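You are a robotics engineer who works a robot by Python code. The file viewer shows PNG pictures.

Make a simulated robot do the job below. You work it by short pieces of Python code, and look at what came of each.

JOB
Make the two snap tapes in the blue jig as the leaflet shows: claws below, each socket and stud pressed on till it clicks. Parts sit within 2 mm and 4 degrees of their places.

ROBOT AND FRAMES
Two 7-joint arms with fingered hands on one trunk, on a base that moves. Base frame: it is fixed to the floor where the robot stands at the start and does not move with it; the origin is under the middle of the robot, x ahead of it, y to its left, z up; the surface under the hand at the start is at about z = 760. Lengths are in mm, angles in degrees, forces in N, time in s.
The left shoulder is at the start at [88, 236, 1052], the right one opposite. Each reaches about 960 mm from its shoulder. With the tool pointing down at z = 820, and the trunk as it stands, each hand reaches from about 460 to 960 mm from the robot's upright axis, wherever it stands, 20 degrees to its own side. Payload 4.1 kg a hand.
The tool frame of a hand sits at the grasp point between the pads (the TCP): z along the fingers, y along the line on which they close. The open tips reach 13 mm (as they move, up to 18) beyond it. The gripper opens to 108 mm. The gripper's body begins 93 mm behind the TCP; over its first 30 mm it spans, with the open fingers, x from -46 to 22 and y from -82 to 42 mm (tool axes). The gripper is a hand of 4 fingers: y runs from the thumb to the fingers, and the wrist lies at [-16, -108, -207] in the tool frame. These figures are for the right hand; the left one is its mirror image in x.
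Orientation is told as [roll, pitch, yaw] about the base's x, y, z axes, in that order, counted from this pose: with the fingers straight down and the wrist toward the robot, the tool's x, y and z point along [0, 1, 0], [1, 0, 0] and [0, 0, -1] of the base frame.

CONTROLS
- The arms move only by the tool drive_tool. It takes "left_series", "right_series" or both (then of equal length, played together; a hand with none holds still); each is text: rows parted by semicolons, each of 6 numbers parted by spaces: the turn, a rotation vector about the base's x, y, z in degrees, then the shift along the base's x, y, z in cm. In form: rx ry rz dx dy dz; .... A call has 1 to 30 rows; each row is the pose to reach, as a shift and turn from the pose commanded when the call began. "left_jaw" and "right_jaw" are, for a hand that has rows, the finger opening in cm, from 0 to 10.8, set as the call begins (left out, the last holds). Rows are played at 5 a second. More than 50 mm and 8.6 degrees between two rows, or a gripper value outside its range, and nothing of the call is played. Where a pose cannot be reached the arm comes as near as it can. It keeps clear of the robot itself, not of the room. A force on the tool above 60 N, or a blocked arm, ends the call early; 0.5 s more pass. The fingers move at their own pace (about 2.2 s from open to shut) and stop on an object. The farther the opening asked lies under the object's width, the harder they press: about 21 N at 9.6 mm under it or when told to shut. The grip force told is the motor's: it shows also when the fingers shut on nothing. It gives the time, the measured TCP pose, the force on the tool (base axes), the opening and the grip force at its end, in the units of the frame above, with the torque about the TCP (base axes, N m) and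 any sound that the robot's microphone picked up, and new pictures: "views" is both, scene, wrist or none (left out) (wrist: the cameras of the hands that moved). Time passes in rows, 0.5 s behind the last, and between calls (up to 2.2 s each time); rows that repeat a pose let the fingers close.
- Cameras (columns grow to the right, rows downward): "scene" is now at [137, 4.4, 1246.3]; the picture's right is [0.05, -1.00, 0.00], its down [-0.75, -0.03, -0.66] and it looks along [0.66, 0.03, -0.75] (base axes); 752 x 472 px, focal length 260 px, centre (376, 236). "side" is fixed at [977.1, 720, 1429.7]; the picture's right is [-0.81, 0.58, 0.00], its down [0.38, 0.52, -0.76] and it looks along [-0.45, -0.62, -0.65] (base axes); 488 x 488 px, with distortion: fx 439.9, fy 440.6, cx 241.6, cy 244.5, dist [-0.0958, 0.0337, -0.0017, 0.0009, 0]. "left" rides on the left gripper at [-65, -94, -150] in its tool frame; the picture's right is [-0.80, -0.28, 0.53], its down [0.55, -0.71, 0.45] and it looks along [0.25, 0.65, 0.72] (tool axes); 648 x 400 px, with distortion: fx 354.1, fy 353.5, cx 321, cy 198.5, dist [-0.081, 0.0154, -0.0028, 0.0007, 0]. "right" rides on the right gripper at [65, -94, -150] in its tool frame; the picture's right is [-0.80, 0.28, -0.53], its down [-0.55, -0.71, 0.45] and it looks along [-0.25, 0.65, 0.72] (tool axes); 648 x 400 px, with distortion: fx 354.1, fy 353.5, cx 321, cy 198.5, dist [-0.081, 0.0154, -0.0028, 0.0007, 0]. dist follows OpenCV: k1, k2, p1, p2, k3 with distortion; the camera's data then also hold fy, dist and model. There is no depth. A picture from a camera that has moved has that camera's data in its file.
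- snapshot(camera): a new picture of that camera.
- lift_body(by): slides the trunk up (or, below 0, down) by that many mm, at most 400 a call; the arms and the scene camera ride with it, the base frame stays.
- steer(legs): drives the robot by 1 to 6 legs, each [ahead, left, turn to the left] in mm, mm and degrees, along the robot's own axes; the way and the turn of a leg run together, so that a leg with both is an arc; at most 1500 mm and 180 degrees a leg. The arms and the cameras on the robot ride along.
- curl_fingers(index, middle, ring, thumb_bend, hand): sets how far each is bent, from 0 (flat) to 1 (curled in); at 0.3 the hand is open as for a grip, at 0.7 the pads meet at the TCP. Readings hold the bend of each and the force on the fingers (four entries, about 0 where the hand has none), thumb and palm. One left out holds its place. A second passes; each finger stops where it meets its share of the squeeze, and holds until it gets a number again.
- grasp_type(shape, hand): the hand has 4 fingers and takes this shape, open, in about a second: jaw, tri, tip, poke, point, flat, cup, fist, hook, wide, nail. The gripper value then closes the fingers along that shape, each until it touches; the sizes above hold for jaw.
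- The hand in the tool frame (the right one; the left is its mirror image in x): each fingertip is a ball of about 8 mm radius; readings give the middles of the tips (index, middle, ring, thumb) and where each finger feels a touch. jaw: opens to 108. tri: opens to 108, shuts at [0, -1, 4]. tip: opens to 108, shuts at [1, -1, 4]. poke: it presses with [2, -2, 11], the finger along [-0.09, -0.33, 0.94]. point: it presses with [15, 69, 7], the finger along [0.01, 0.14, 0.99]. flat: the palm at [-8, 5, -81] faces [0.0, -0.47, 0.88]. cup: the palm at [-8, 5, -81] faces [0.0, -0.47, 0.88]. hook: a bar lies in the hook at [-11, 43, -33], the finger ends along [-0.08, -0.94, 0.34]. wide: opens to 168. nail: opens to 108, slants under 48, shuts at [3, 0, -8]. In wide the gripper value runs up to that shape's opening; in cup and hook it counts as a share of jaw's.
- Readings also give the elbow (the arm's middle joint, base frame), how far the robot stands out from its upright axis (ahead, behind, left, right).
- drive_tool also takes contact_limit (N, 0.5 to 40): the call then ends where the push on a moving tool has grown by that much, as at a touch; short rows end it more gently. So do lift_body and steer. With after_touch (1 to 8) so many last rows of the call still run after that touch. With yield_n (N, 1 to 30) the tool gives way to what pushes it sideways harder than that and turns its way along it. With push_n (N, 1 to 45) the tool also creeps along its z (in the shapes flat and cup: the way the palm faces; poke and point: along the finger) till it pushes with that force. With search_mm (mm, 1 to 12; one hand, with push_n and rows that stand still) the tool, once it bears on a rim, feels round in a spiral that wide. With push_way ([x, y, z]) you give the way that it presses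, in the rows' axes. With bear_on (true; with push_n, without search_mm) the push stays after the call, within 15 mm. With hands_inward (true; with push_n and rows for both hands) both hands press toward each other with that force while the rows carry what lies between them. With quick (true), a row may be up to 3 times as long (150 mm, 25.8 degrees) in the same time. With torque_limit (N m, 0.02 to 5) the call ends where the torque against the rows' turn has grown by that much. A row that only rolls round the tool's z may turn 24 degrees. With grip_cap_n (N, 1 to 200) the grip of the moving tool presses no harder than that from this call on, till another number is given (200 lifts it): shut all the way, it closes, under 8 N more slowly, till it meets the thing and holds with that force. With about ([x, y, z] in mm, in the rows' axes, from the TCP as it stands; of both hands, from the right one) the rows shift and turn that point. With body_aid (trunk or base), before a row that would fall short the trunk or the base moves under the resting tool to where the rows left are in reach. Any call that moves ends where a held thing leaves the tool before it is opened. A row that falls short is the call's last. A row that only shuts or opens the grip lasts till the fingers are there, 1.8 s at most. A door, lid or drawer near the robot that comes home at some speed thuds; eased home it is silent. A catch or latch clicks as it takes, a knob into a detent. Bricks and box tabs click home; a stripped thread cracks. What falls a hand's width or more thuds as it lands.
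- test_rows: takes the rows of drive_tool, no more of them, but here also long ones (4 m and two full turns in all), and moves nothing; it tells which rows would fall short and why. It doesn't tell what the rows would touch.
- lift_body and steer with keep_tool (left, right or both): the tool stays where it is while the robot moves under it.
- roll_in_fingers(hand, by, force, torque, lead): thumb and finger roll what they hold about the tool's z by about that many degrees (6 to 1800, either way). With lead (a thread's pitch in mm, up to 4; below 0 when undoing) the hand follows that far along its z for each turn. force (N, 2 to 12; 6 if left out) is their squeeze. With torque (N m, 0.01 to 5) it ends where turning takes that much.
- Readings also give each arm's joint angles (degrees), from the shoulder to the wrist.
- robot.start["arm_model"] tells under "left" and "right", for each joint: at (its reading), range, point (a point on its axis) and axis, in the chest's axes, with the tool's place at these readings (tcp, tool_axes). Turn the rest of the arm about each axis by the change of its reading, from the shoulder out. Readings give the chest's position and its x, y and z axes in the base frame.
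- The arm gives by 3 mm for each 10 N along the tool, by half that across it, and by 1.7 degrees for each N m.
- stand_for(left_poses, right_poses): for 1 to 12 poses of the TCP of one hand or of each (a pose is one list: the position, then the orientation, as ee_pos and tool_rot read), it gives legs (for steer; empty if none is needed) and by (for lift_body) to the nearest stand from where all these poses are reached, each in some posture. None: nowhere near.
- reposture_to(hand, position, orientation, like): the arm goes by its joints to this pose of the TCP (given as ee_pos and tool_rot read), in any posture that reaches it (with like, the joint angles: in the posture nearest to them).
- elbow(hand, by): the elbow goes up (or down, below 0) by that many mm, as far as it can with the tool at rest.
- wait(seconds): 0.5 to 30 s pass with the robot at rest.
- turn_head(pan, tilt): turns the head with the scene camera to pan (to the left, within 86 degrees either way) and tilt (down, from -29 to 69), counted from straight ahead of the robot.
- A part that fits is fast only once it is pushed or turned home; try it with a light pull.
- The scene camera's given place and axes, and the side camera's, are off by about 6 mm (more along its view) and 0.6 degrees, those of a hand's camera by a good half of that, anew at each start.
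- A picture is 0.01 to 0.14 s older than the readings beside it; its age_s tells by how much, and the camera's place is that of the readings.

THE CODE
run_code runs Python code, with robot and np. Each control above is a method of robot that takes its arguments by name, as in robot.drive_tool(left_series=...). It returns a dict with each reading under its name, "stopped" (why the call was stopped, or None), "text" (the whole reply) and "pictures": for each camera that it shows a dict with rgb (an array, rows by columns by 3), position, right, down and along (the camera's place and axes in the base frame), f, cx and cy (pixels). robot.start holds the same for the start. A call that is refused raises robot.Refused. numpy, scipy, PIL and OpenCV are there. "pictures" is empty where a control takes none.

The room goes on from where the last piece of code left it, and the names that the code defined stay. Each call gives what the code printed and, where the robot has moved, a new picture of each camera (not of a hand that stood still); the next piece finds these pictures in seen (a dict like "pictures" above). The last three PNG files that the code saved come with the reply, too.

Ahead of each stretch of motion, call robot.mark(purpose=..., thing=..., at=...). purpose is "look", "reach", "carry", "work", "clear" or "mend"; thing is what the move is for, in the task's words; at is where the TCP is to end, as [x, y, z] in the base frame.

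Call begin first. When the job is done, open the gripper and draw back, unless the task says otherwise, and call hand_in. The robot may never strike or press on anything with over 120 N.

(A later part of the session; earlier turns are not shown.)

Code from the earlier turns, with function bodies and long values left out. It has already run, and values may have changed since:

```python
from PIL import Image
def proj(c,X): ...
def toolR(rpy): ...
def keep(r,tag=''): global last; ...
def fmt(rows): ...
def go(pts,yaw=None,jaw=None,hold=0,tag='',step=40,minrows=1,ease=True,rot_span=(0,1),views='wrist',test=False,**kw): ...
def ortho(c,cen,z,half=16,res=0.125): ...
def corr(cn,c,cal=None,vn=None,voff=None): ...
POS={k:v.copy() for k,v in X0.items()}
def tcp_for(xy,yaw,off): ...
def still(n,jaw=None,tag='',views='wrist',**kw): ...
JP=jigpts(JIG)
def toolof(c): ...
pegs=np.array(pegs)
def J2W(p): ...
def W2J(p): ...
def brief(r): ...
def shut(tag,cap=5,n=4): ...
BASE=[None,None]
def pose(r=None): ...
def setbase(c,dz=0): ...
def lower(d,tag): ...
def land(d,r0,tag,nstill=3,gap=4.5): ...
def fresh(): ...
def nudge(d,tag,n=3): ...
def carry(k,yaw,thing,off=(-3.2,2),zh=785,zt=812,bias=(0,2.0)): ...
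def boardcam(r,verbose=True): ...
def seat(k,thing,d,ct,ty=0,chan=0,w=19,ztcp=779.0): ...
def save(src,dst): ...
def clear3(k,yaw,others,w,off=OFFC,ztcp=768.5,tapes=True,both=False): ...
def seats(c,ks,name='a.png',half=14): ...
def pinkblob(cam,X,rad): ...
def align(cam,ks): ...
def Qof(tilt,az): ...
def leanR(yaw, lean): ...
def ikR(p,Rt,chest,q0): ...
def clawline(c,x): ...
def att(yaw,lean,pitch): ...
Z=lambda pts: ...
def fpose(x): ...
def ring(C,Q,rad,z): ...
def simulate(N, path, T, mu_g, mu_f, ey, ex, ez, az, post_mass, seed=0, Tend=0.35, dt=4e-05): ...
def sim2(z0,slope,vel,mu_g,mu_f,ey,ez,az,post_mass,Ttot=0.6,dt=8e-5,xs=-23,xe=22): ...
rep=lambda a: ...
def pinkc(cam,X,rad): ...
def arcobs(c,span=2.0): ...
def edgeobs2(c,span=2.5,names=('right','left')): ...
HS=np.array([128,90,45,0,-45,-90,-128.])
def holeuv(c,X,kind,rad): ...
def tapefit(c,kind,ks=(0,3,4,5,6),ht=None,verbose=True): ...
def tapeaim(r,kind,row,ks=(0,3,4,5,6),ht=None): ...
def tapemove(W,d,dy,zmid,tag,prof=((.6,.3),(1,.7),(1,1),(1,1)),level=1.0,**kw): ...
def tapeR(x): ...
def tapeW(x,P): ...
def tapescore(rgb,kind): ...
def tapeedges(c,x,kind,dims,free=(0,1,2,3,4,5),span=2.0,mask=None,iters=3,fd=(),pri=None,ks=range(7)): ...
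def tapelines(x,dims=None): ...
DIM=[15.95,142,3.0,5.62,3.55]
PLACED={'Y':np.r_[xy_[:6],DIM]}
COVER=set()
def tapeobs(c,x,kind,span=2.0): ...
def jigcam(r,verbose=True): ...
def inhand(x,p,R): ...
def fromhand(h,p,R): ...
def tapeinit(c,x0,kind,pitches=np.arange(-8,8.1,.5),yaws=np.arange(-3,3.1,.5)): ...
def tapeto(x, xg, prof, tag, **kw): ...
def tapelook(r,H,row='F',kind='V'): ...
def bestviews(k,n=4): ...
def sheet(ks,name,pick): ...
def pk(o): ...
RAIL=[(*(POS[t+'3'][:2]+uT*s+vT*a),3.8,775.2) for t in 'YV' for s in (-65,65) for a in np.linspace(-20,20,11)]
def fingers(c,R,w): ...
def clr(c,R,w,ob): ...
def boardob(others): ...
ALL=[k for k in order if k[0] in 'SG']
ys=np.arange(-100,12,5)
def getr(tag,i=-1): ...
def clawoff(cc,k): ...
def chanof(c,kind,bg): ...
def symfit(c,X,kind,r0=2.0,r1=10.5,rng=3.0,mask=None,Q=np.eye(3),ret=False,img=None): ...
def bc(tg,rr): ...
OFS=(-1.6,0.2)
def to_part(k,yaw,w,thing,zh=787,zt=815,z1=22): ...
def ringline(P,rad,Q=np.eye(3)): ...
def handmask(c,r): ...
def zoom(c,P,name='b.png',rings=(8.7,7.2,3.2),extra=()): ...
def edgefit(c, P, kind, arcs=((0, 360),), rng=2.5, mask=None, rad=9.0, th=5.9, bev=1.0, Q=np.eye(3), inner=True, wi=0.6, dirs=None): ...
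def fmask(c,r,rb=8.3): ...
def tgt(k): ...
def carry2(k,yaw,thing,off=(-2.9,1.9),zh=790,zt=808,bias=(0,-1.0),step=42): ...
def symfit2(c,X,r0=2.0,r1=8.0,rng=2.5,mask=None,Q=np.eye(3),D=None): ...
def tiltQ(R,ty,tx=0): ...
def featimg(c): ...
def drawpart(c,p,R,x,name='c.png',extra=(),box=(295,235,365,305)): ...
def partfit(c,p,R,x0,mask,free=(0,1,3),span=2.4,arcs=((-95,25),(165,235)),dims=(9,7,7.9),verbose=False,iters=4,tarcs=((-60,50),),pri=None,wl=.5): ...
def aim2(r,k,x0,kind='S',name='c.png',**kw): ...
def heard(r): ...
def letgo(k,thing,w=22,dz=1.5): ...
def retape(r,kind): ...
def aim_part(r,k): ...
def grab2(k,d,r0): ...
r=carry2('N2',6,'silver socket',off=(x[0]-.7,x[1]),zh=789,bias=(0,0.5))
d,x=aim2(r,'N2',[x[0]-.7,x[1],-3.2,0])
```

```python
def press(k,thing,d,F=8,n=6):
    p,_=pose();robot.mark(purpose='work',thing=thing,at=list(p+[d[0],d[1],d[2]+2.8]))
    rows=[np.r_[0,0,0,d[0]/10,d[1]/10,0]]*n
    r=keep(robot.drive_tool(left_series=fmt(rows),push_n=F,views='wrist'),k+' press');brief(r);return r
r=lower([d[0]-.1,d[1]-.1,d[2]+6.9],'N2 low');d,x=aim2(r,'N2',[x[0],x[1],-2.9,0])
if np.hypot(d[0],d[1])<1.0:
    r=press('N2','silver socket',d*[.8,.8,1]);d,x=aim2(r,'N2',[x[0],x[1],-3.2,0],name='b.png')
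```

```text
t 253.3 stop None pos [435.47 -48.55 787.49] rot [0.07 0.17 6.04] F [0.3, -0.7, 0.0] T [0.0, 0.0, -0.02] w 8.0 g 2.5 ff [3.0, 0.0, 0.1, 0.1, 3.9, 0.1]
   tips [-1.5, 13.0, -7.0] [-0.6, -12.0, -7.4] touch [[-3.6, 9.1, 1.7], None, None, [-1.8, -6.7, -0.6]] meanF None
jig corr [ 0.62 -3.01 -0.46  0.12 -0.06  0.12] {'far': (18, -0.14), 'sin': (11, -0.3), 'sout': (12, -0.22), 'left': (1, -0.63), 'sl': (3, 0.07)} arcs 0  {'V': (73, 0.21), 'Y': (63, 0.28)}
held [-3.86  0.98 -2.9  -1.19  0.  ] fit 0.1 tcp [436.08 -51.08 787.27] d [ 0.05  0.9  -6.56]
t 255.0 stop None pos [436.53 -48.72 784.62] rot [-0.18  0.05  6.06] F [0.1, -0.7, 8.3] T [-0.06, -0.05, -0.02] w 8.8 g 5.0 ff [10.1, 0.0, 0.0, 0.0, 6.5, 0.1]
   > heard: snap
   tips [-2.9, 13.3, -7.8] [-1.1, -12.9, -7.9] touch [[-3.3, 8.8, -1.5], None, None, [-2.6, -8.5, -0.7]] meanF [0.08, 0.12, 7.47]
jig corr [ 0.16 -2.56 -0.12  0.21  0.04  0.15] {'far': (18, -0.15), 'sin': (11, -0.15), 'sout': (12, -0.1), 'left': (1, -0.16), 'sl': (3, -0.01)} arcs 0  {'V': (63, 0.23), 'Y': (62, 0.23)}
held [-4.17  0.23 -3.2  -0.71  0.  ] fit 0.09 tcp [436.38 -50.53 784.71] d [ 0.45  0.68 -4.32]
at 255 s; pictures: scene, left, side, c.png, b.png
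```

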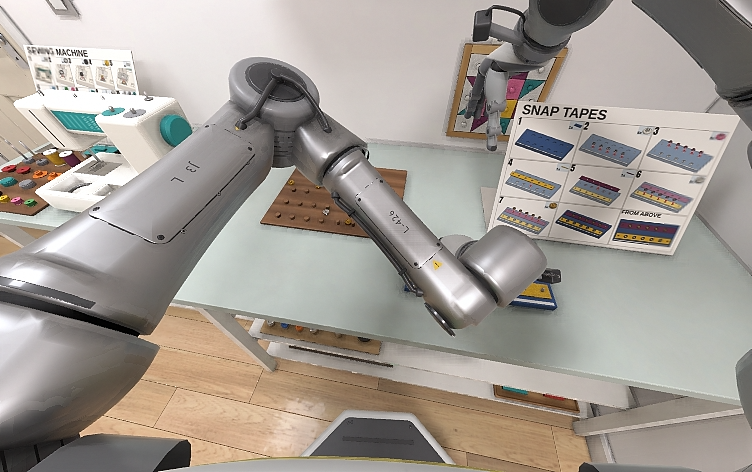

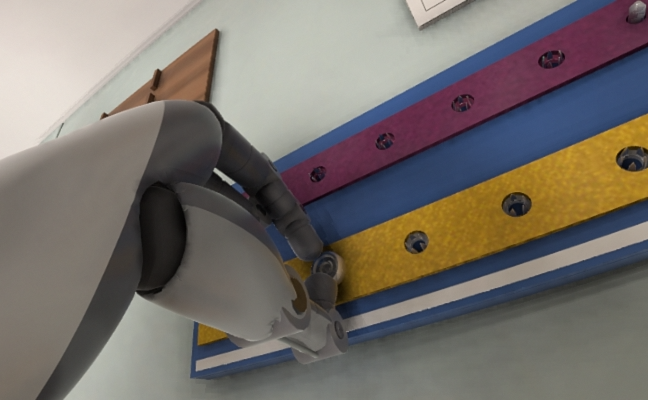

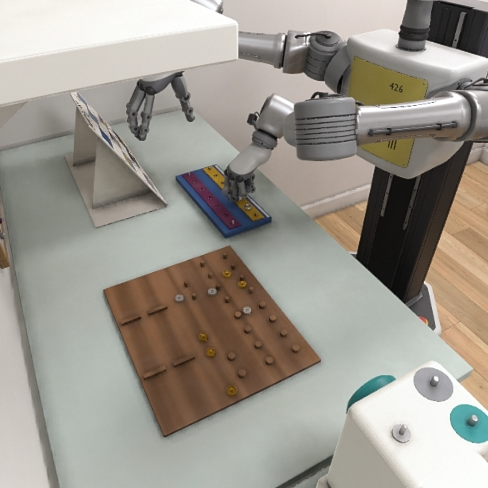

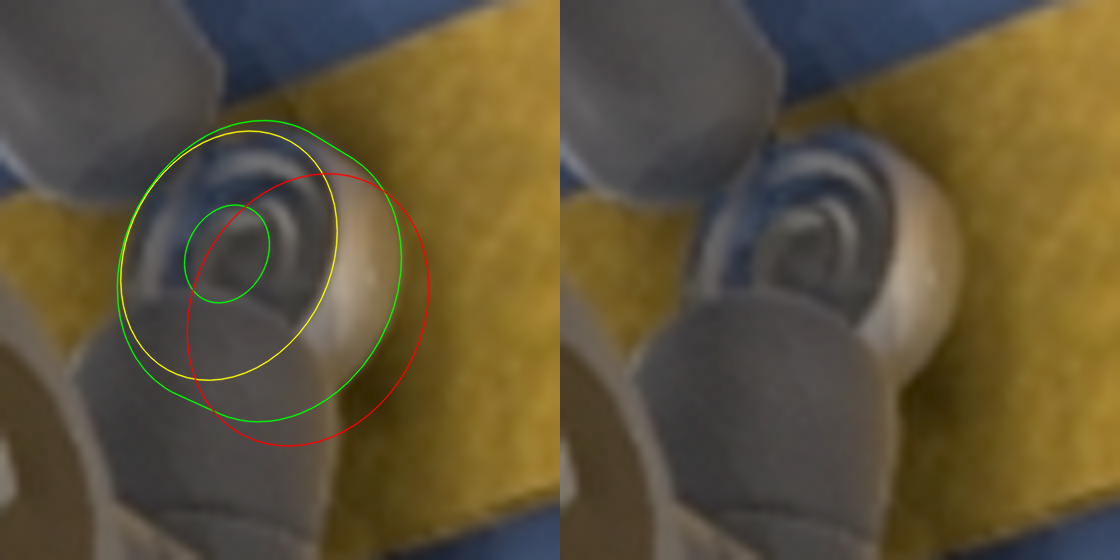

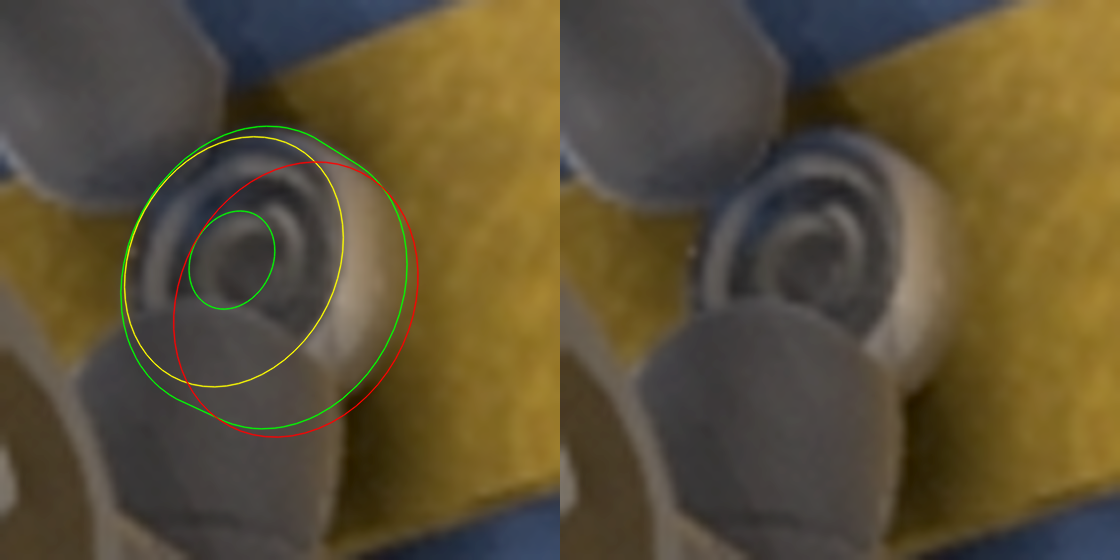

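```python
xb=retape(r,'Y')
r=nudge([0,0,4.6],'N2 pull',n=3);print(heard(r))
sv=PLACED.pop('Y');c=jigcam(r);PLACED['Y']=sv;setbase(c);p,R=toolof(c);print('tcp',p)
xa=tapeedges(c,xb[:6],'Y',DIM,free=(0,1,2,3,4,5),ks=[3,4,5],span=2.8,pri=[(0,xb[0],.5),(1,xb[1],.5)]);print(xa[:6]-xb[:6])
for i in (0,2,6): print(i,W2J(tapeW(xa,(0,HS[i],0)))[0])
c0=jigcam(getr('N2 press'),False)
a=ortho(c0,JP['N2'],779.4,(45,130),.25)[0];b=ortho(c,JP['N2'],779.4,(45,130),.25)[0];Image.fromarray(np.vstack([a,b])).save('a.png')
x_,e=partfit(c,p,R,x[:4],fmask(c,r,7.6),arcs=((-95,10),(165,235)));print(x_[:4]);drawpart(c,p,R,x_,'c.png');
```

```text
jig corr [ 0.2  -1.25 -0.26  0.05  0.01 -0.03] {'far': (18, -0.11), 'sin': (11, -0.12), 'sout': (12, -0.02), 'left': (1, -0.15), 'sl': (3, -0.0)} arcs 0  {'V': (60, 0.28)}
n {np.str_('L'): 3, np.str_('R'): 0, np.str_('far'): 18, np.str_('h2'): 0, np.str_('h3'): 11, np.str_('h4'): 11, np.str_('h5'): 8, np.str_('near'): 17} med px 0.14 sd [0.03 0.04 0.03]
Y moved [ 0.23  0.76  0.   -0.17  0.    0.  ]
t 256.1 stop None pos [435.76 -48.99 785.17] rot [0.07 0.13 6.06] F [0.1, -0.4, -0.9] T [0.01, 0.0, 0.0] w 7.7 g 3.0 ff [3.5, 0.0, 0.0, 0.0, 3.3, 0.0]
   tips [-3.5, 13.0, -7.2] [-1.1, -11.9, -7.9] touch [[-4.2, 10.0, 0.7], None, None, [-1.2, -8.7, 0.1]] meanF [0.06, -0.16, 0.39]
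[]
jig corr [ 0.63 -1.    0.33  0.04 -0.04 -0.02] {'far': (18, -0.17), 'sin': (11, -0.15), 'sout': (12, -0.05), 'left': (1, -0.54), 'sl': (3, 0.06)} arcs 0  {'V': (70, 0.19)}
tcp [436.52 -49.93 785.61]
n {np.str_('L'): 3, np.str_('R'): 0, np.str_('far'): 17, np.str_('h3'): 11, np.str_('h4'): 11, np.str_('h5'): 8, np.str_('near'): 17} med px 0.14 sd [0.06 0.05 0.11 0.05 0.07 0.25]
[ 0.04 -0.16 -0.09  0.09  0.18 -0.86]
0 [-31.91 127.82   3.17]
2 [-31.93  44.82   2.87]
6 [ -31.98 -128.18    2.26]
[-4.79  0.16 -3.2  -1.05]
at 256 s; pictures: scene, side, a.png, c.png
```

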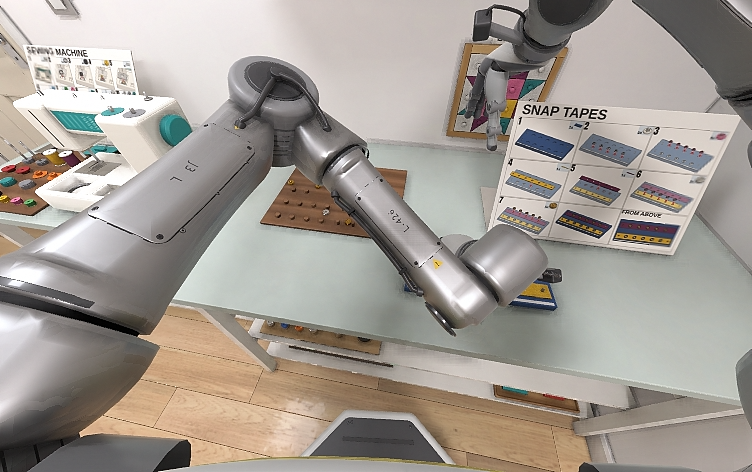

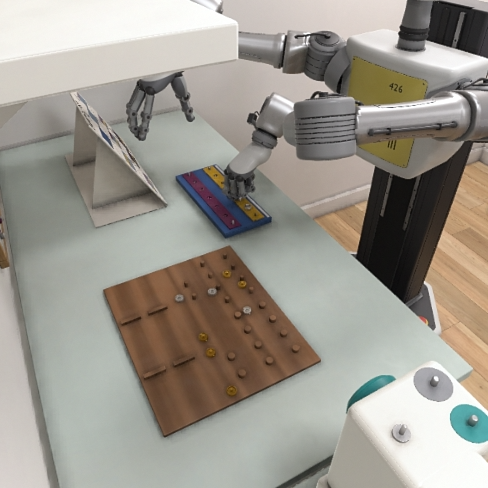

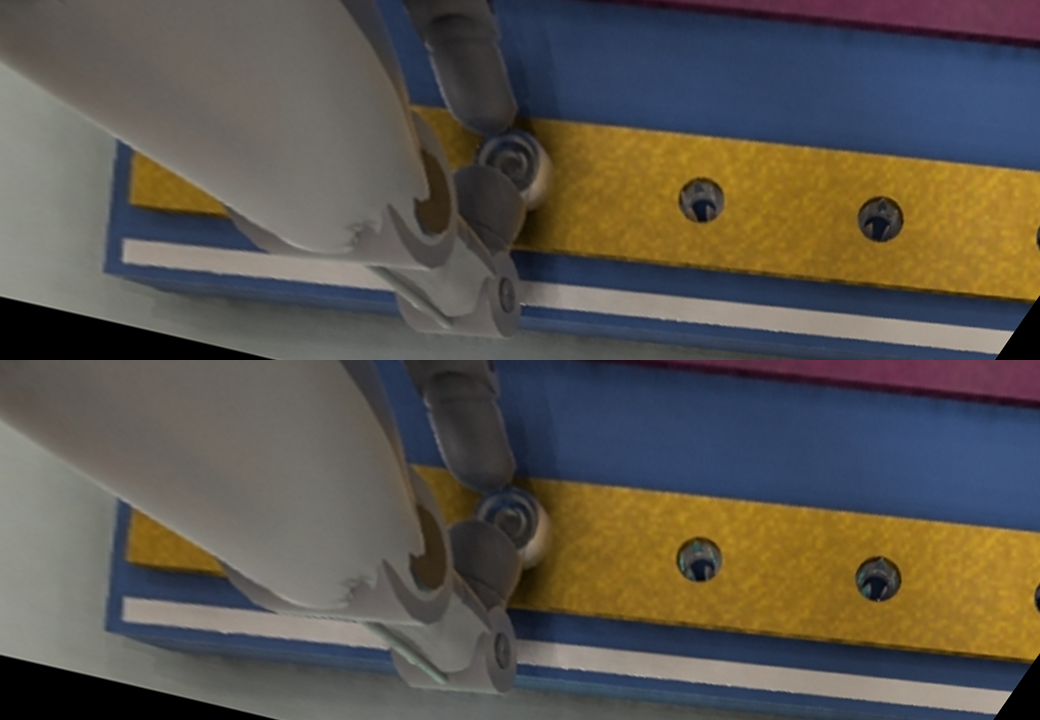

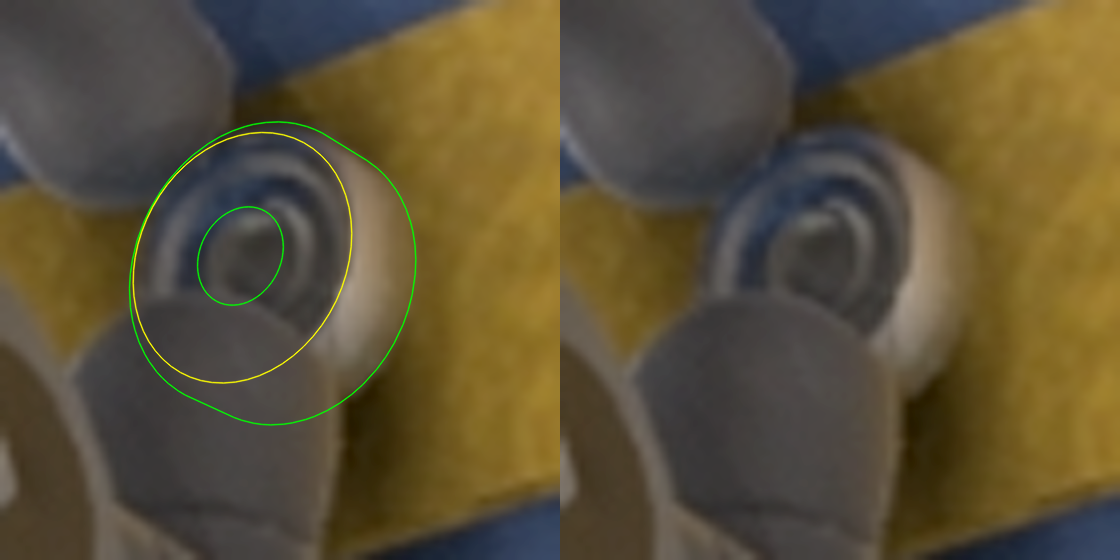

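```python
r=nudge([0,0,2.2],'N2 pull2',n=3);print(heard(r))
sv=PLACED.pop('Y');c=jigcam(r);PLACED['Y']=sv;setbase(c);p,R=toolof(c);print('tcp',p)
xa=tapeedges(c,xb[:6],'Y',DIM,free=(0,1,2,3,4,5),ks=[3,4,5],span=2.8,pri=[(0,xb[0],.5),(1,xb[1],.5)]);print(xa[:6]-xb[:6])
for i in (0,2,6): print(i,W2J(tapeW(xa,(0,HS[i],0)))[0])
a=ortho(c0,JP['N2'],779.4,(45,130),.25)[0];b=ortho(c,JP['N2'],779.4,(45,130),.25)[0];Image.fromarray(np.vstack([a,b])).save('a.png')
x_,e=partfit(c,p,R,x_[:4],fmask(c,r,7.6),arcs=((-95,10),(165,235)));print(x_[:4]);drawpart(c,p,R,x_,'c.png');
```

```text
t 258.7 stop None pos [436.07 -48.22 787.41] rot [-0.05  0.14  6.05] F [-0.1, -0.4, -0.2] T [0.0, -0.03, -0.05] w 8.2 g 2.9 ff [3.3, 0.0, 0.1, 0.0, 2.9, 0.0]
   tips [-3.5, 13.0, -7.2] [-1.1, -11.8, -9.0] touch [[-4.7, 9.0, 0.5], None, None, [-2.9, -7.8, 0.0]] meanF [0.18, 0.18, -0.6]
[]
jig corr [ 0.25 -1.65  0.41  0.1   0.01 -0.05] {'far': (18, -0.16), 'sin': (11, -0.14), 'sout': (12, -0.04), 'left': (1, -0.53), 'sl': (3, 0.17)} arcs 0  {'V': (64, 0.18)}
tcp [436.37 -49.69 787.94]
n {np.str_('L'): 3, np.str_('R'): 0, np.str_('far'): 18, np.str_('h3'): 11, np.str_('h4'): 11, np.str_('h5'): 8, np.str_('near'): 18} med px 0.07 sd [0.06 0.04 0.12 0.05 0.08 0.22]
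[ 0.    0.02  1.88  0.03  0.42 -3.65]
0 [-31.83 128.     5.66]
2 [-31.94  45.     5.02]
6 [ -32.17 -128.      3.69]
[-4.9   0.19 -3.2  -0.97]
at 259 s; pictures: scene, side, a.png, c.png
```

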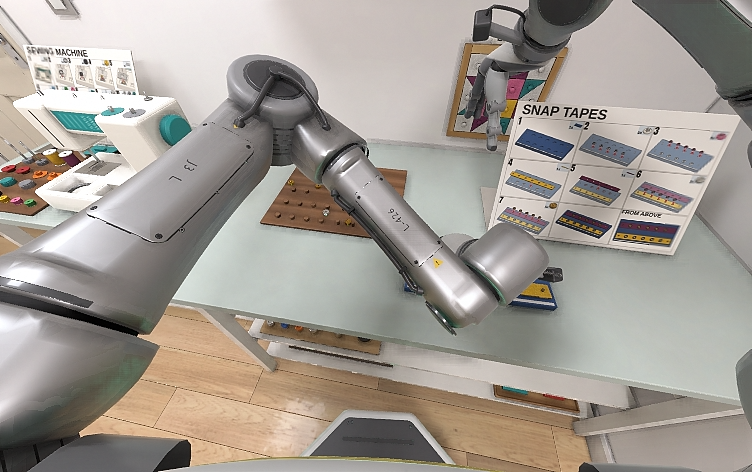

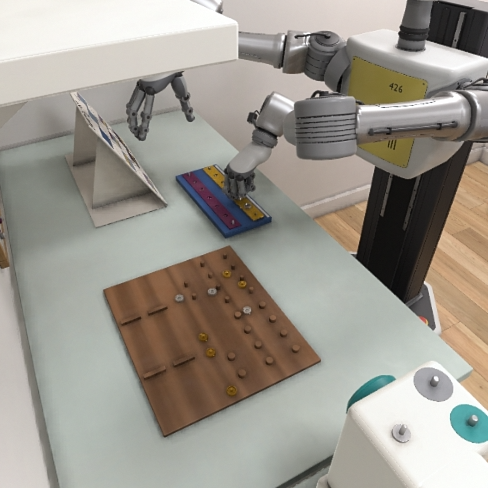

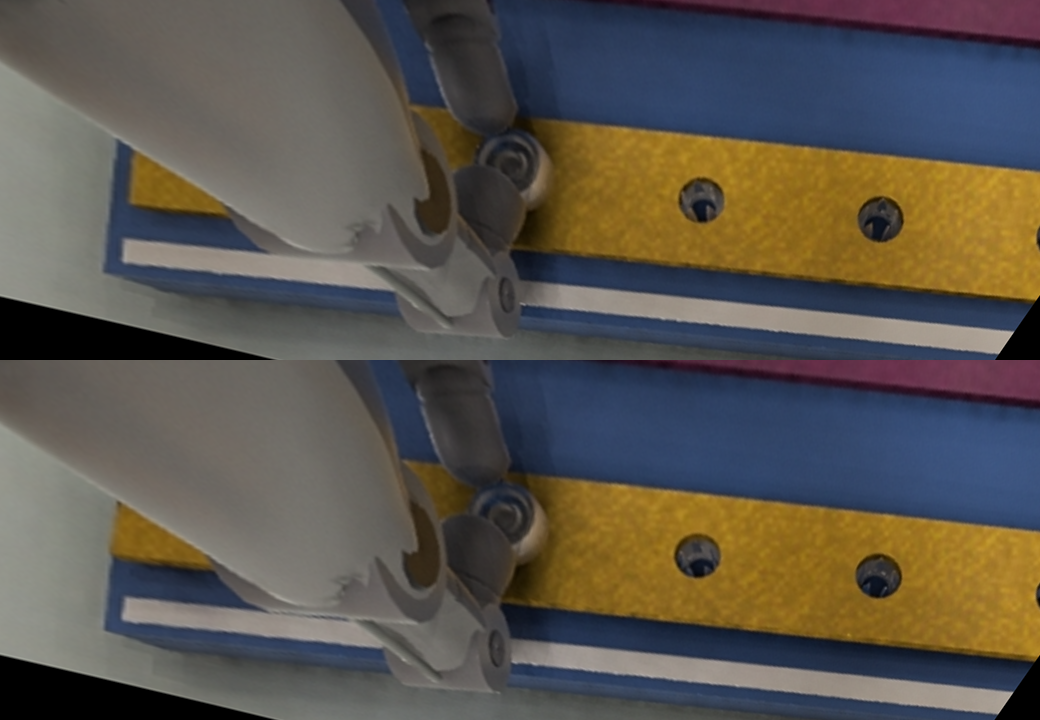

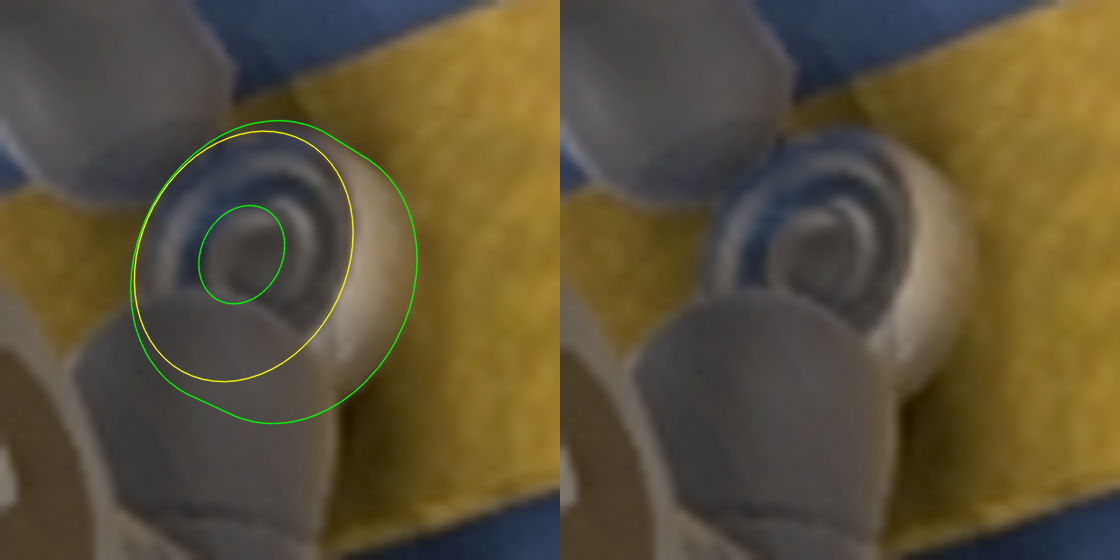

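```python
r=keep(robot.drive_tool(left_series=fmt([np.r_[0,0,0,0,0,z] for z in (-.2,-.38)]),views='wrist'),'N2 back');brief(r)
PLACED['Y'][:6]=xb[:6]
r=letgo('N2','silver socket',dz=1.5)
sv=PLACED.pop('Y');c=jigcam(r);PLACED['Y']=sv
xa=tapeedges(c,xb[:6],'Y',DIM,free=(0,1,2,3,4,5),ks=[3,4,5],span=2.8,pri=[(0,xb[0],.5),(1,xb[1],.5)]);print(xa[:6]-xb[:6])
for i in (0,2,6): print(i,W2J(tapeW(xa,(0,HS[i],0)))[0])
```

```text
t 259.6 stop None pos [435.7  -48.23 786.02] rot [-0.11  0.16  6.08] F [0.5, -0.4, 1.7] T [-0.03, -0.03, 0.03] w 8.5 g 3.2 ff [4.7, 0.1, 0.0, 0.0, 3.3, 0.0]
   tips [-3.0, 12.7, -7.8] [-1.5, -12.7, -8.3] touch [[-4.2, 8.8, -0.5], None, None, [-3.3, -8.0, 0.3]] meanF None
t 261.4 stop None pos [435.34 -48.12 786.49] rot [-0.08  0.19  6.05] F [-0.3, 0.2, -0.7] T [-0.01, 0.0, -0.02] w 21.6 g 0.1 ff [0.1, 0.1, 0.0, 0.0, 0.0, 0.0]
   tips [-1.8, 18.7, -7.3] [-0.5, -19.5, -9.0] touch None meanF None
[]
jig corr [ 0.96 -1.47 -0.73  0.09  0.14 -0.05] {'far': (18, -0.1), 'sin': (11, 0.11), 'sout': (12, 0.16), 'left': (1, -0.49), 'sl': (3, 0.3)} arcs 0  {'V': (65, 0.29), 'Y': (62, 0.34)}
seat [-0.18  0.31  9.8 ] tilt -0.0 fit 0.1
jig corr [ 0.39 -1.41 -1.01  0.09 -0.01 -0.05] {'far': (18, -0.1), 'sin': (11, -0.14), 'sout': (12, -0.04), 'left': (1, -0.54), 'sl': (3, 0.26)} arcs 0  {'V': (66, 0.18)}
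n {np.str_('L'): 1, np.str_('R'): 0, np.str_('far'): 19, np.str_('h3'): 11, np.str_('h4'): 11, np.str_('h5'): 8, np.str_('near'): 16} med px 0.15 sd [0.07 0.06 0.13 0.06 0.09 0.27]
[-0.26  0.04 -0.39  0.12  0.06  0.46]
0 [-32.31 127.99   2.6 ]
2 [-32.28  44.99   2.48]
6 [ -32.23 -128.01    2.22]
at 261 s; pictures: scene, left, side, c.png
```

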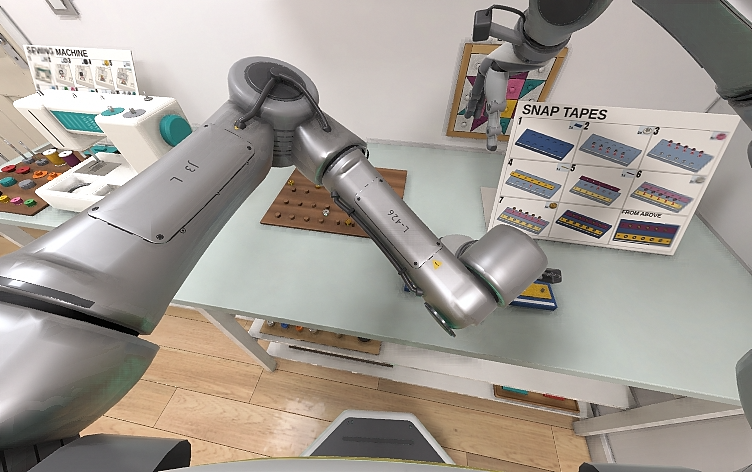

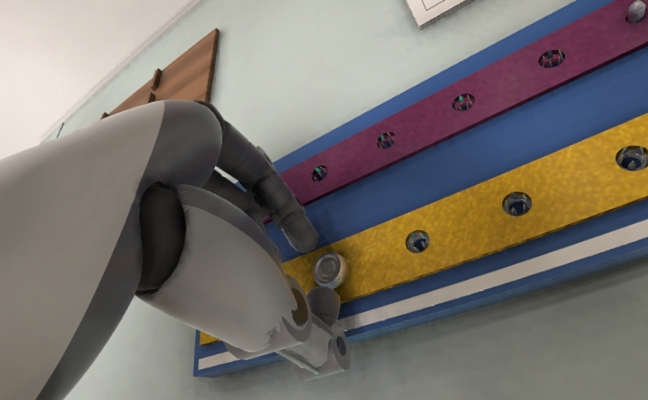

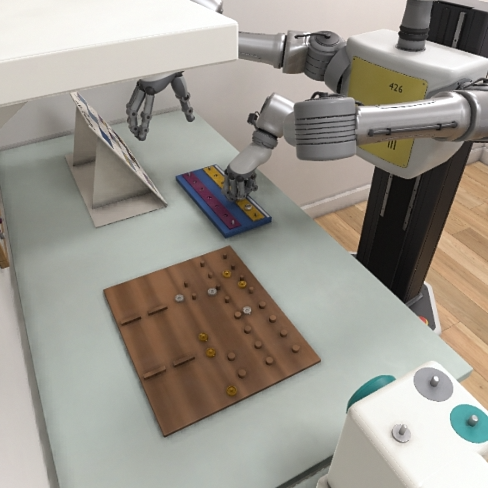

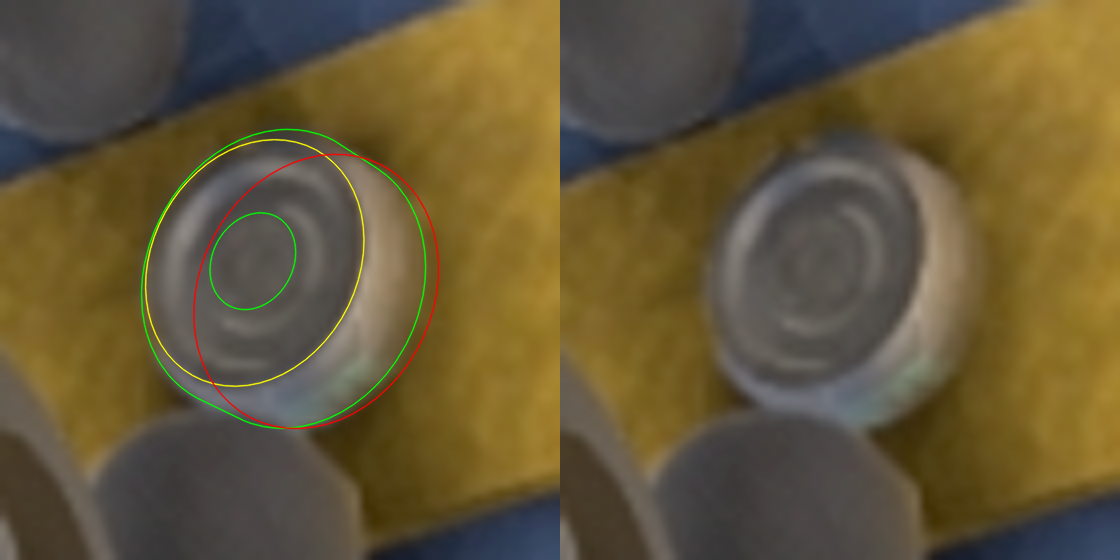

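```python
PLACED['Y'][:6]=retape(r,'Y')[:6];setbase(jigcam(r))
GONE={'S5','S1'}
def boardob(others):
    ob=[(*p[:2],6.8 if p[1]>240 else 4.5,774.7 if p[1]>240 else 779) for p in pegs]+RAIL
    for o in others: ob+=[(*POS[o][:2],9,773.6),(*POS[o][:2],2.8,777 if o[0]=='G' else 773)]
    return ob
def table(ks,w=21):
    print('    ',' '.join('%4d'%y for y in ys))
    for k in ks:
        ob=boardob([o for o in ALL if o!=k and o not in GONE and (k[0]=='S' or o[0]=='G')])
        print(k,' ',' '.join('%4.1f'%min(9.9,clr(np.r_[tcp_for(POS[k],y,OFS),768.5],toolR([0,0,y]),w,ob)) for y in ys))
table(['S2','S3','S4'])
for k in ['S2','S3','S4']: print(k,POS[k][:2],[ (np.round(q[:2]-POS[k][:2],1)).tolist() for q in pegs if np.linalg.norm(q[:2]-POS[k][:2])<50])
```

```text
jig corr [ 0.39 -1.41 -1.01  0.09 -0.01 -0.05] {'far': (18, -0.1), 'sin': (11, -0.14), 'sout': (12, -0.04), 'left': (1, -0.54), 'sl': (3, 0.26)} arcs 0  {'V': (66, 0.18)}
n {np.str_('L'): 1, np.str_('R'): 0, np.str_('far'): 19, np.str_('h3'): 11, np.str_('h4'): 11, np.str_('h5'): 8, np.str_('near'): 16} med px 0.2 sd [0.03 0.04 0.04]
Y moved [-0.41  0.12  0.    0.07  0.    0.  ]
jig corr [ 0.46 -1.25 -0.85  0.05  0.03 -0.08] {'far': (18, -0.1), 'sin': (11, -0.14), 'sout': (12, -0.05), 'left': (1, -0.51), 'sl': (3, 0.29)} arcs 0  {'V': (67, 0.2), 'Y': (62, 0.2)}
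     -100  -95  -90  -85  -80  -75  -70  -65  -60  -55  -50  -45  -40  -35  -30  -25  -20  -15  -10   -5    0    5   10
S2    5.0  7.4  7.0  4.5  2.6  1.4  0.9  1.4  2.6  2.7  1.4  0.1 -1.4 -2.9 -4.4 -5.9 -6.9 -6.9 -6.9 -6.9 -6.9 -6.9 -6.9
S3    4.6  4.4  1.7 -0.9 -3.1 -4.5 -4.9 -4.8 -4.3 -2.8 -0.5  2.1  2.4  1.1 -0.3 -2.2 -3.4 -4.2 -5.5 -6.9 -8.0 -8.3 -8.3
S4    9.9  9.9  9.9  9.9  9.9  9.9  8.8  6.9  4.9  2.8  0.5 -1.7 -3.9 -5.9 -7.1 -7.2 -7.2 -6.8 -5.5 -3.4 -1.5 -2.6 -3.2
S2 [641.09 259.39] [[-33.3, 6.4], [26.7, 38.4], [21.5, -1.4], [16.3, -46.4]]
S3 [668.8  176.68] [[-11.4, 36.3], [-16.3, -3.5], [-22.0, -42.6], [37.6, -10.1]]
S4 [733.   153.01] [[-26.6, 13.6], [-31.9, -26.0]]
at 261 s; pictures: none, as the robot has not moved
```

```python
r=to_part('S4',-68,22,'silver socket');d,P=aim_part(r,'S4')
```

```text
t 266.3 stop None pos [733.94 153.64 787.58] rot [  0.25  -0.24 -67.71] F [0.3, 0.3, -0.9] T [0.01, 0.01, 0.01] w 21.6 g 0.0 ff [0.1, 0.0, 0.1, 0.0, 0.1, 0.0]
   tips [-1.8, 18.7, -7.3] [-0.5, -19.5, -9.0] touch None meanF None
part-map [-0.2 -2.6  0. ] [-0.49 -3.   -0.  ] fit 0.2 d [ -0.03  -2.84 -19.88] tcp [733.94 153.64 787.58]
at 266 s; pictures: scene, left, side, a.png
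```

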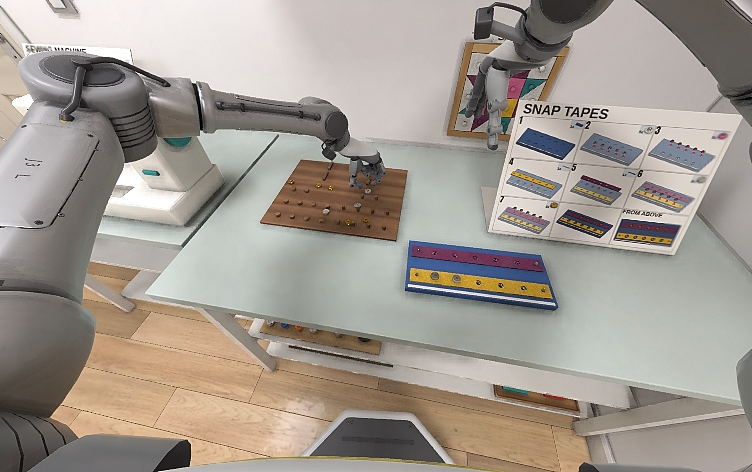

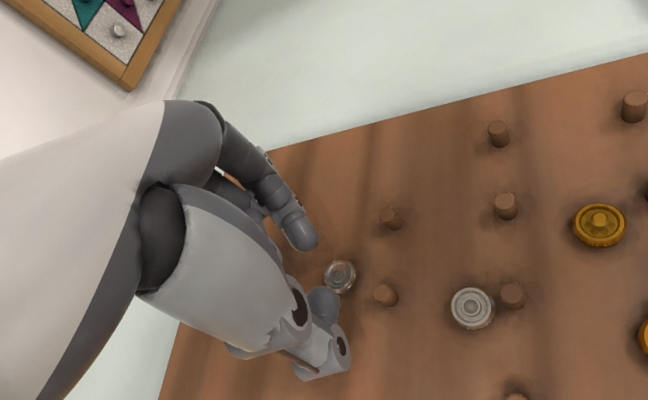

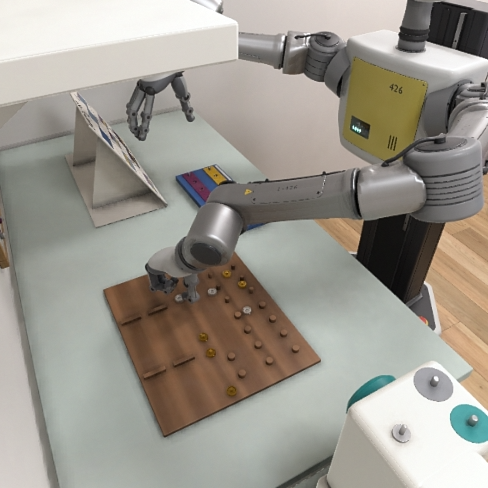

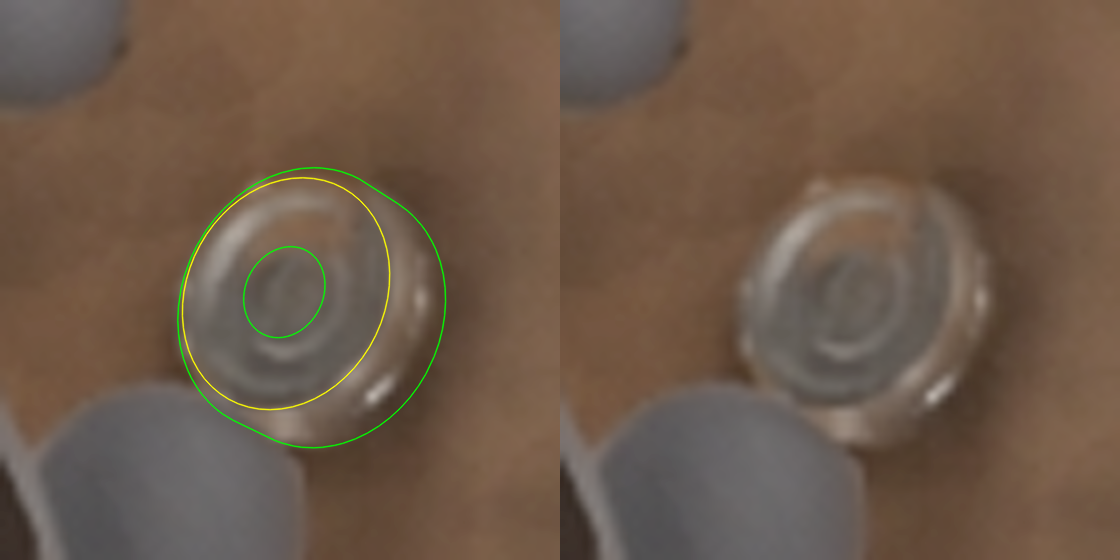

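```python
p,_=pose();t3=tcp_for(tgt('N3'),-68,(-3.5,1.3));print(go([[*p[:2],810],[*t3,810],[*t3,783]],-68,test=True)['text'][:60])
r,x=grab2('S4',d+[0,.3,0],r);GONE.add('S4')
r=carry2('N3',-68,'silver socket',off=(x[0]-.7,x[1]),zh=789,bias=(0,0))
d,x=aim2(r,'N3',[x[0]-.7,x[1],-2.7,0])
```

```text
every row is in reach
left fingertips at the last pose, as n
t 267.8 stop None pos [732.69 151.05 767.7 ] rot [  0.23  -0.21 -67.68] F [-2.2, -1.0, 3.3] T [-0.07, 0.01, -0.02] w 22.8 g 0.1 ff [3.3, 0.0, 0.1, 0.0, 1.1, 0.0]
   tips [-1.3, 18.8, -7.2] [-0.5, -19.5, -9.0] touch [[-6.2, 15.6, 1.7], None, None, [-5.2, -16.2, 0.7]] meanF [-1.28, -0.21, 4.0]
landed [732.69 151.05 767.7 ] part [-1.5  -0.91 -5.1 ] 0.11
t 269.1 stop None pos [733.69 151.58 769.42] rot [  0.3   -0.23 -67.67] F [1.5, -1.2, 3.4] T [0.0, -0.03, -0.02] w 10.8 g 5.2 ff [5.4, 0.1, 0.0, 0.1, 3.9, 0.0]
   tips [-2.5, 15.9, -6.5] [-1.4, -13.3, -8.4] touch [[-1.6, 9.9, -3.8], None, None, [-1.9, -6.6, -4.1]] meanF [0.43, -1.27, 3.79]
shut part [-2.09  1.05 -5.1 ] 0.13
t 273.1 stop None pos [432.09 -98.31 789.19] rot [ -0.55   0.06 -68.  ] F [-0.3, -0.1, -0.8] T [-0.02, -0.02, 0.0] w 9.4 g 4.1 ff [6.6, 0.0, 0.0, 0.0, 4.3, 0.0]
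   tips [-2.7, 13.0, -7.2] [-2.6, -12.3, -9.0] touch [[-1.5, 10.6, -0.2], None, None, [-1.8, -7.1, -0.2]] meanF None
jig corr [ 0.49  1.33 -0.52  0.07 -0.2  -0.02] {'far': (3, -0.06), 'sin': (20, -0.11), 'sout': (20, -0.06), 'right': (14, 0.27), 'sr': (3, -0.14)} arcs 0  {'V': (13, 0.31), 'Y': (62, 0.26)}
held [-2.29  1.35 -2.7   2.72  0.  ] fit 0.2 tcp [433.05 -96.83 788.91] d [ 0.15  0.27 -8.04]
at 273 s; pictures: scene, left, side, b.png, c.png
```

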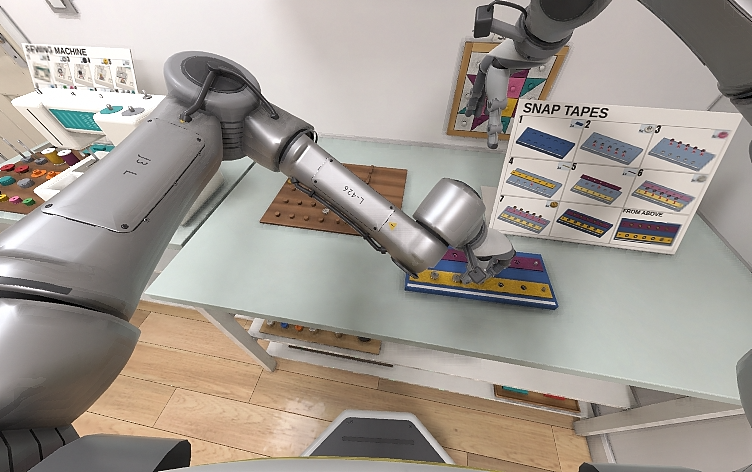

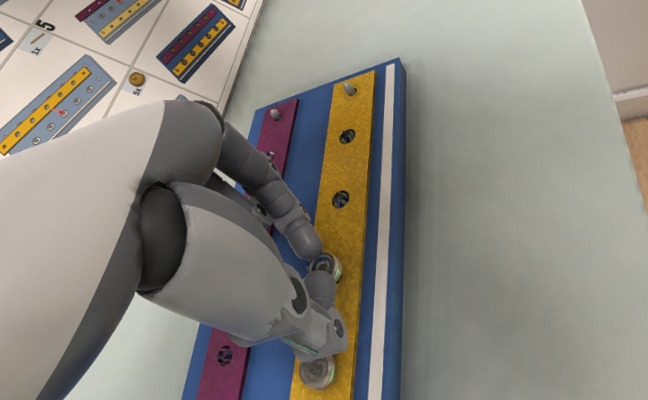

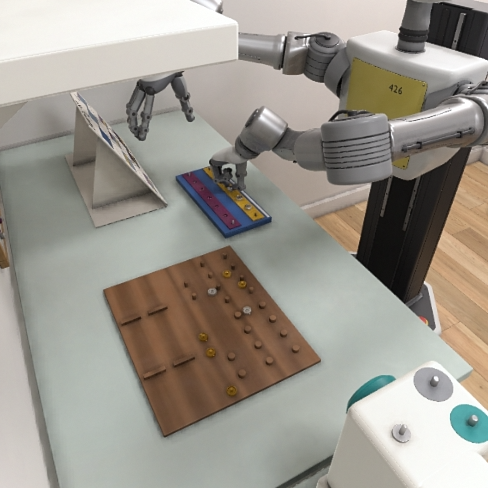

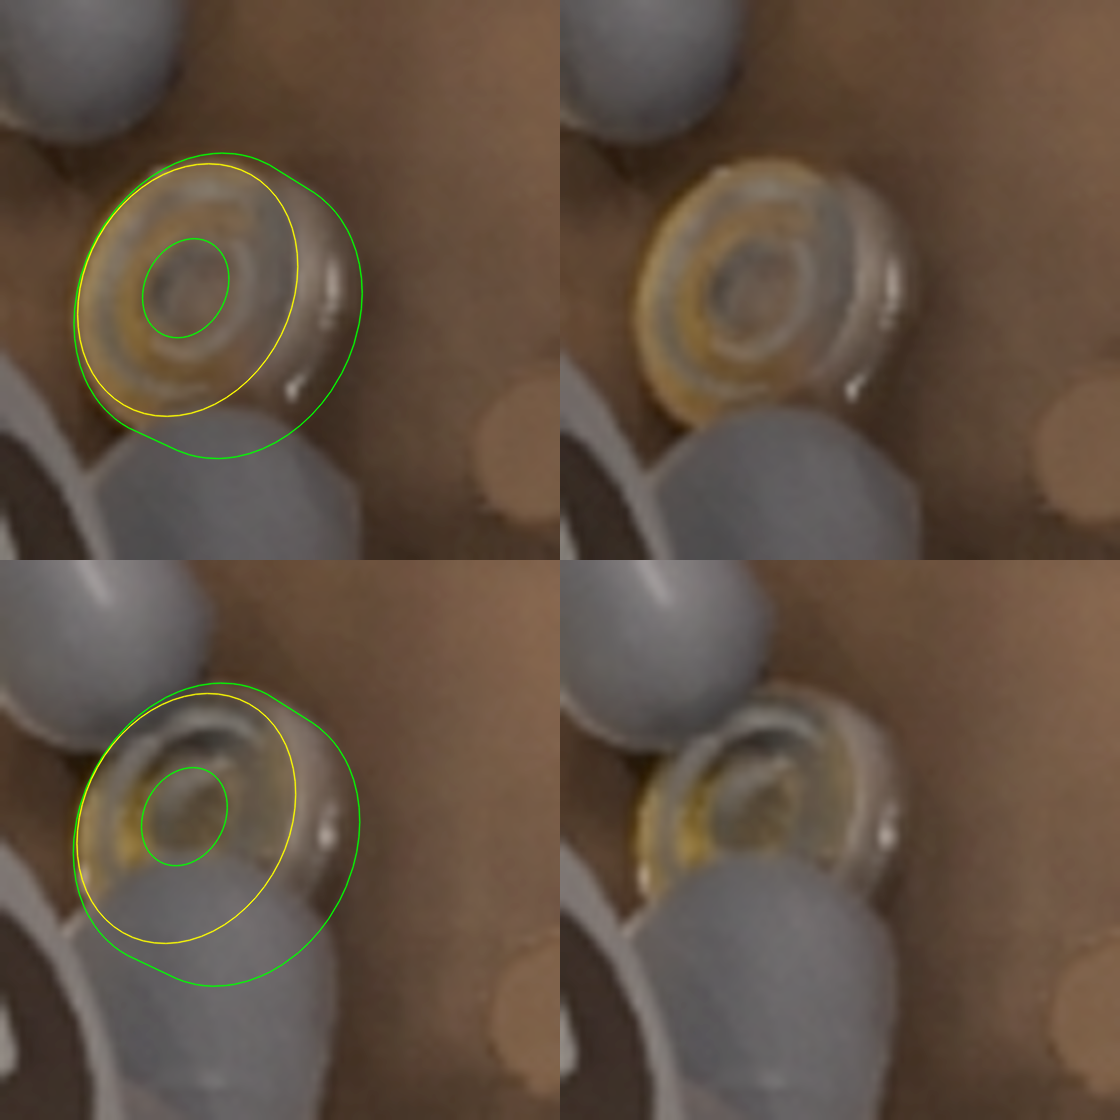

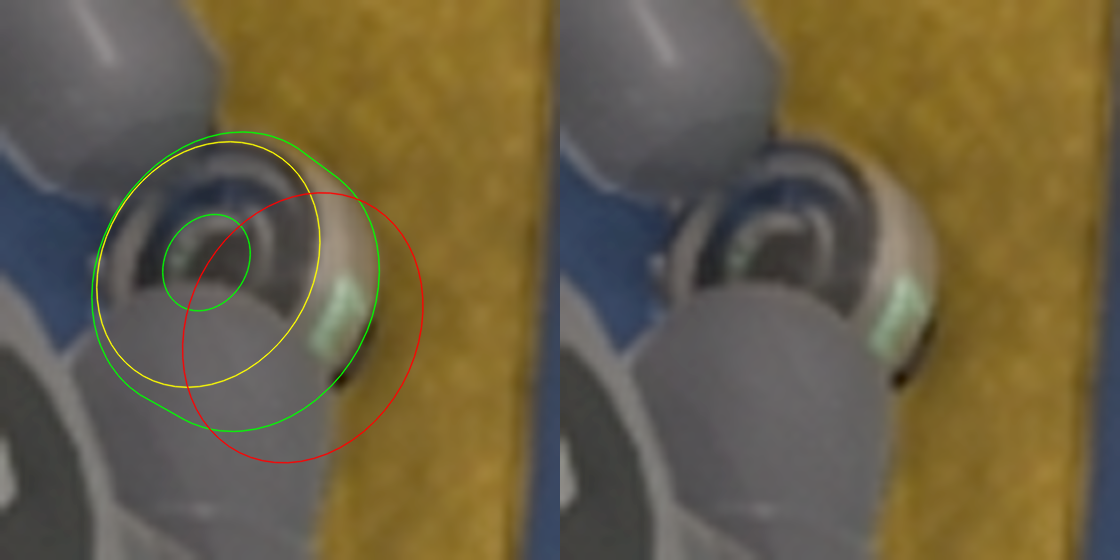

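```python
def letgo(k,thing,w=22,dz=4.0):
    p,_=pose();robot.mark(purpose='clear',thing=thing,at=list(p+[0,0,1]))
    r=keep(robot.drive_tool(left_series=fmt([np.r_[0,0,0,0,0,dz*s/10] for s in (.45,.8,1)]),left_jaw=w/10,views='wrist'),k+' open');brief(r)
    COVER.add(('Y' if k[0]=='N' else 'V')+k[1])
    c=jigcam(r);setbase(c);p,R=toolof(c)
    x,e=partfit(c,p,R,np.r_[(tgt(k)+[0,0,9.8]-p)@R,0],fmask(c,r,7.8),arcs=((-100,40),(150,250)),tarcs=((-60,50),) if k[0]=='N' else ())
    print('seat',W2J(p+R@x[:3])-W2J(tgt(k)),'tilt',round(x[3],1),'fit',round(e,2));drawpart(c,p,R,x,'c.png',extra=[(tgt(k)+[0,0,2.8],9)])
    return r
def snapped(r): return any('snap' in l or 'click' in l for l in heard(r))
r=press('N3','silver socket',d+[.15,-.1,0],n=6)
d,x=aim2(r,'N3',x[:4],name='b.png')
if snapped(r): r=letgo('N3','silver socket')
```

```text
t 274.5 stop None pos [432.81 -98.29 783.01] rot [ -0.47  -0.15 -67.97] F [0.0, 0.7, 7.7] T [-0.04, 0.03, 0.03] w 11.5 g 4.9 ff [21.9, 0.0, 0.0, 0.0, 8.6, 0.0]
   > heard: snap
   tips [-2.9, 13.6, -8.0] [-1.5, -13.2, -9.6] touch [[-1.2, 8.8, -0.5], None, None, [-2.2, -8.4, -2.4]] meanF [0.63, 0.1, 5.61]
jig corr [ 0.6   1.54  0.5  -0.03 -0.03 -0.17] {'far': (3, -0.04), 'sin': (19, -0.01), 'sout': (20, -0.01), 'right': (11, 0.33), 'sr': (3, -0.02)} arcs 0  {'V': (12, 0.33), 'Y': (59, 0.27)}
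held [-1.92  0.89 -2.7   1.33  0.  ] fit 0.1 tcp [433.31 -97.09 783.58] d [-0.11  0.04 -2.71]
t 275.7 stop None pos [432.51 -98.8  784.66] rot [ -0.43   0.1  -67.95] F [0.8, -0.4, 0.0] T [0.01, 0.0, 0.0] w 21.6 g 0.1 ff [0.0, 0.0, 0.0, 0.0, 0.0, 0.0]
   tips [-2.2, 16.6, -7.2] [0.3, -19.0, -8.8] touch None meanF None
jig corr [ 0.82  2.52 -0.43 -0.04  0.04 -0.18] {'far': (3, -0.02), 'sin': (19, -0.05), 'sout': (20, -0.05), 'right': (12, 0.46), 'sr': (3, -0.0)} arcs 0  {'V': (16, 0.32), 'Y': (60, 0.3)}
seat [-0.06  0.39  9.8 ] tilt 0.2 fit 0.1
at 276 s; pictures: scene, left, side, b.png, c.png
```

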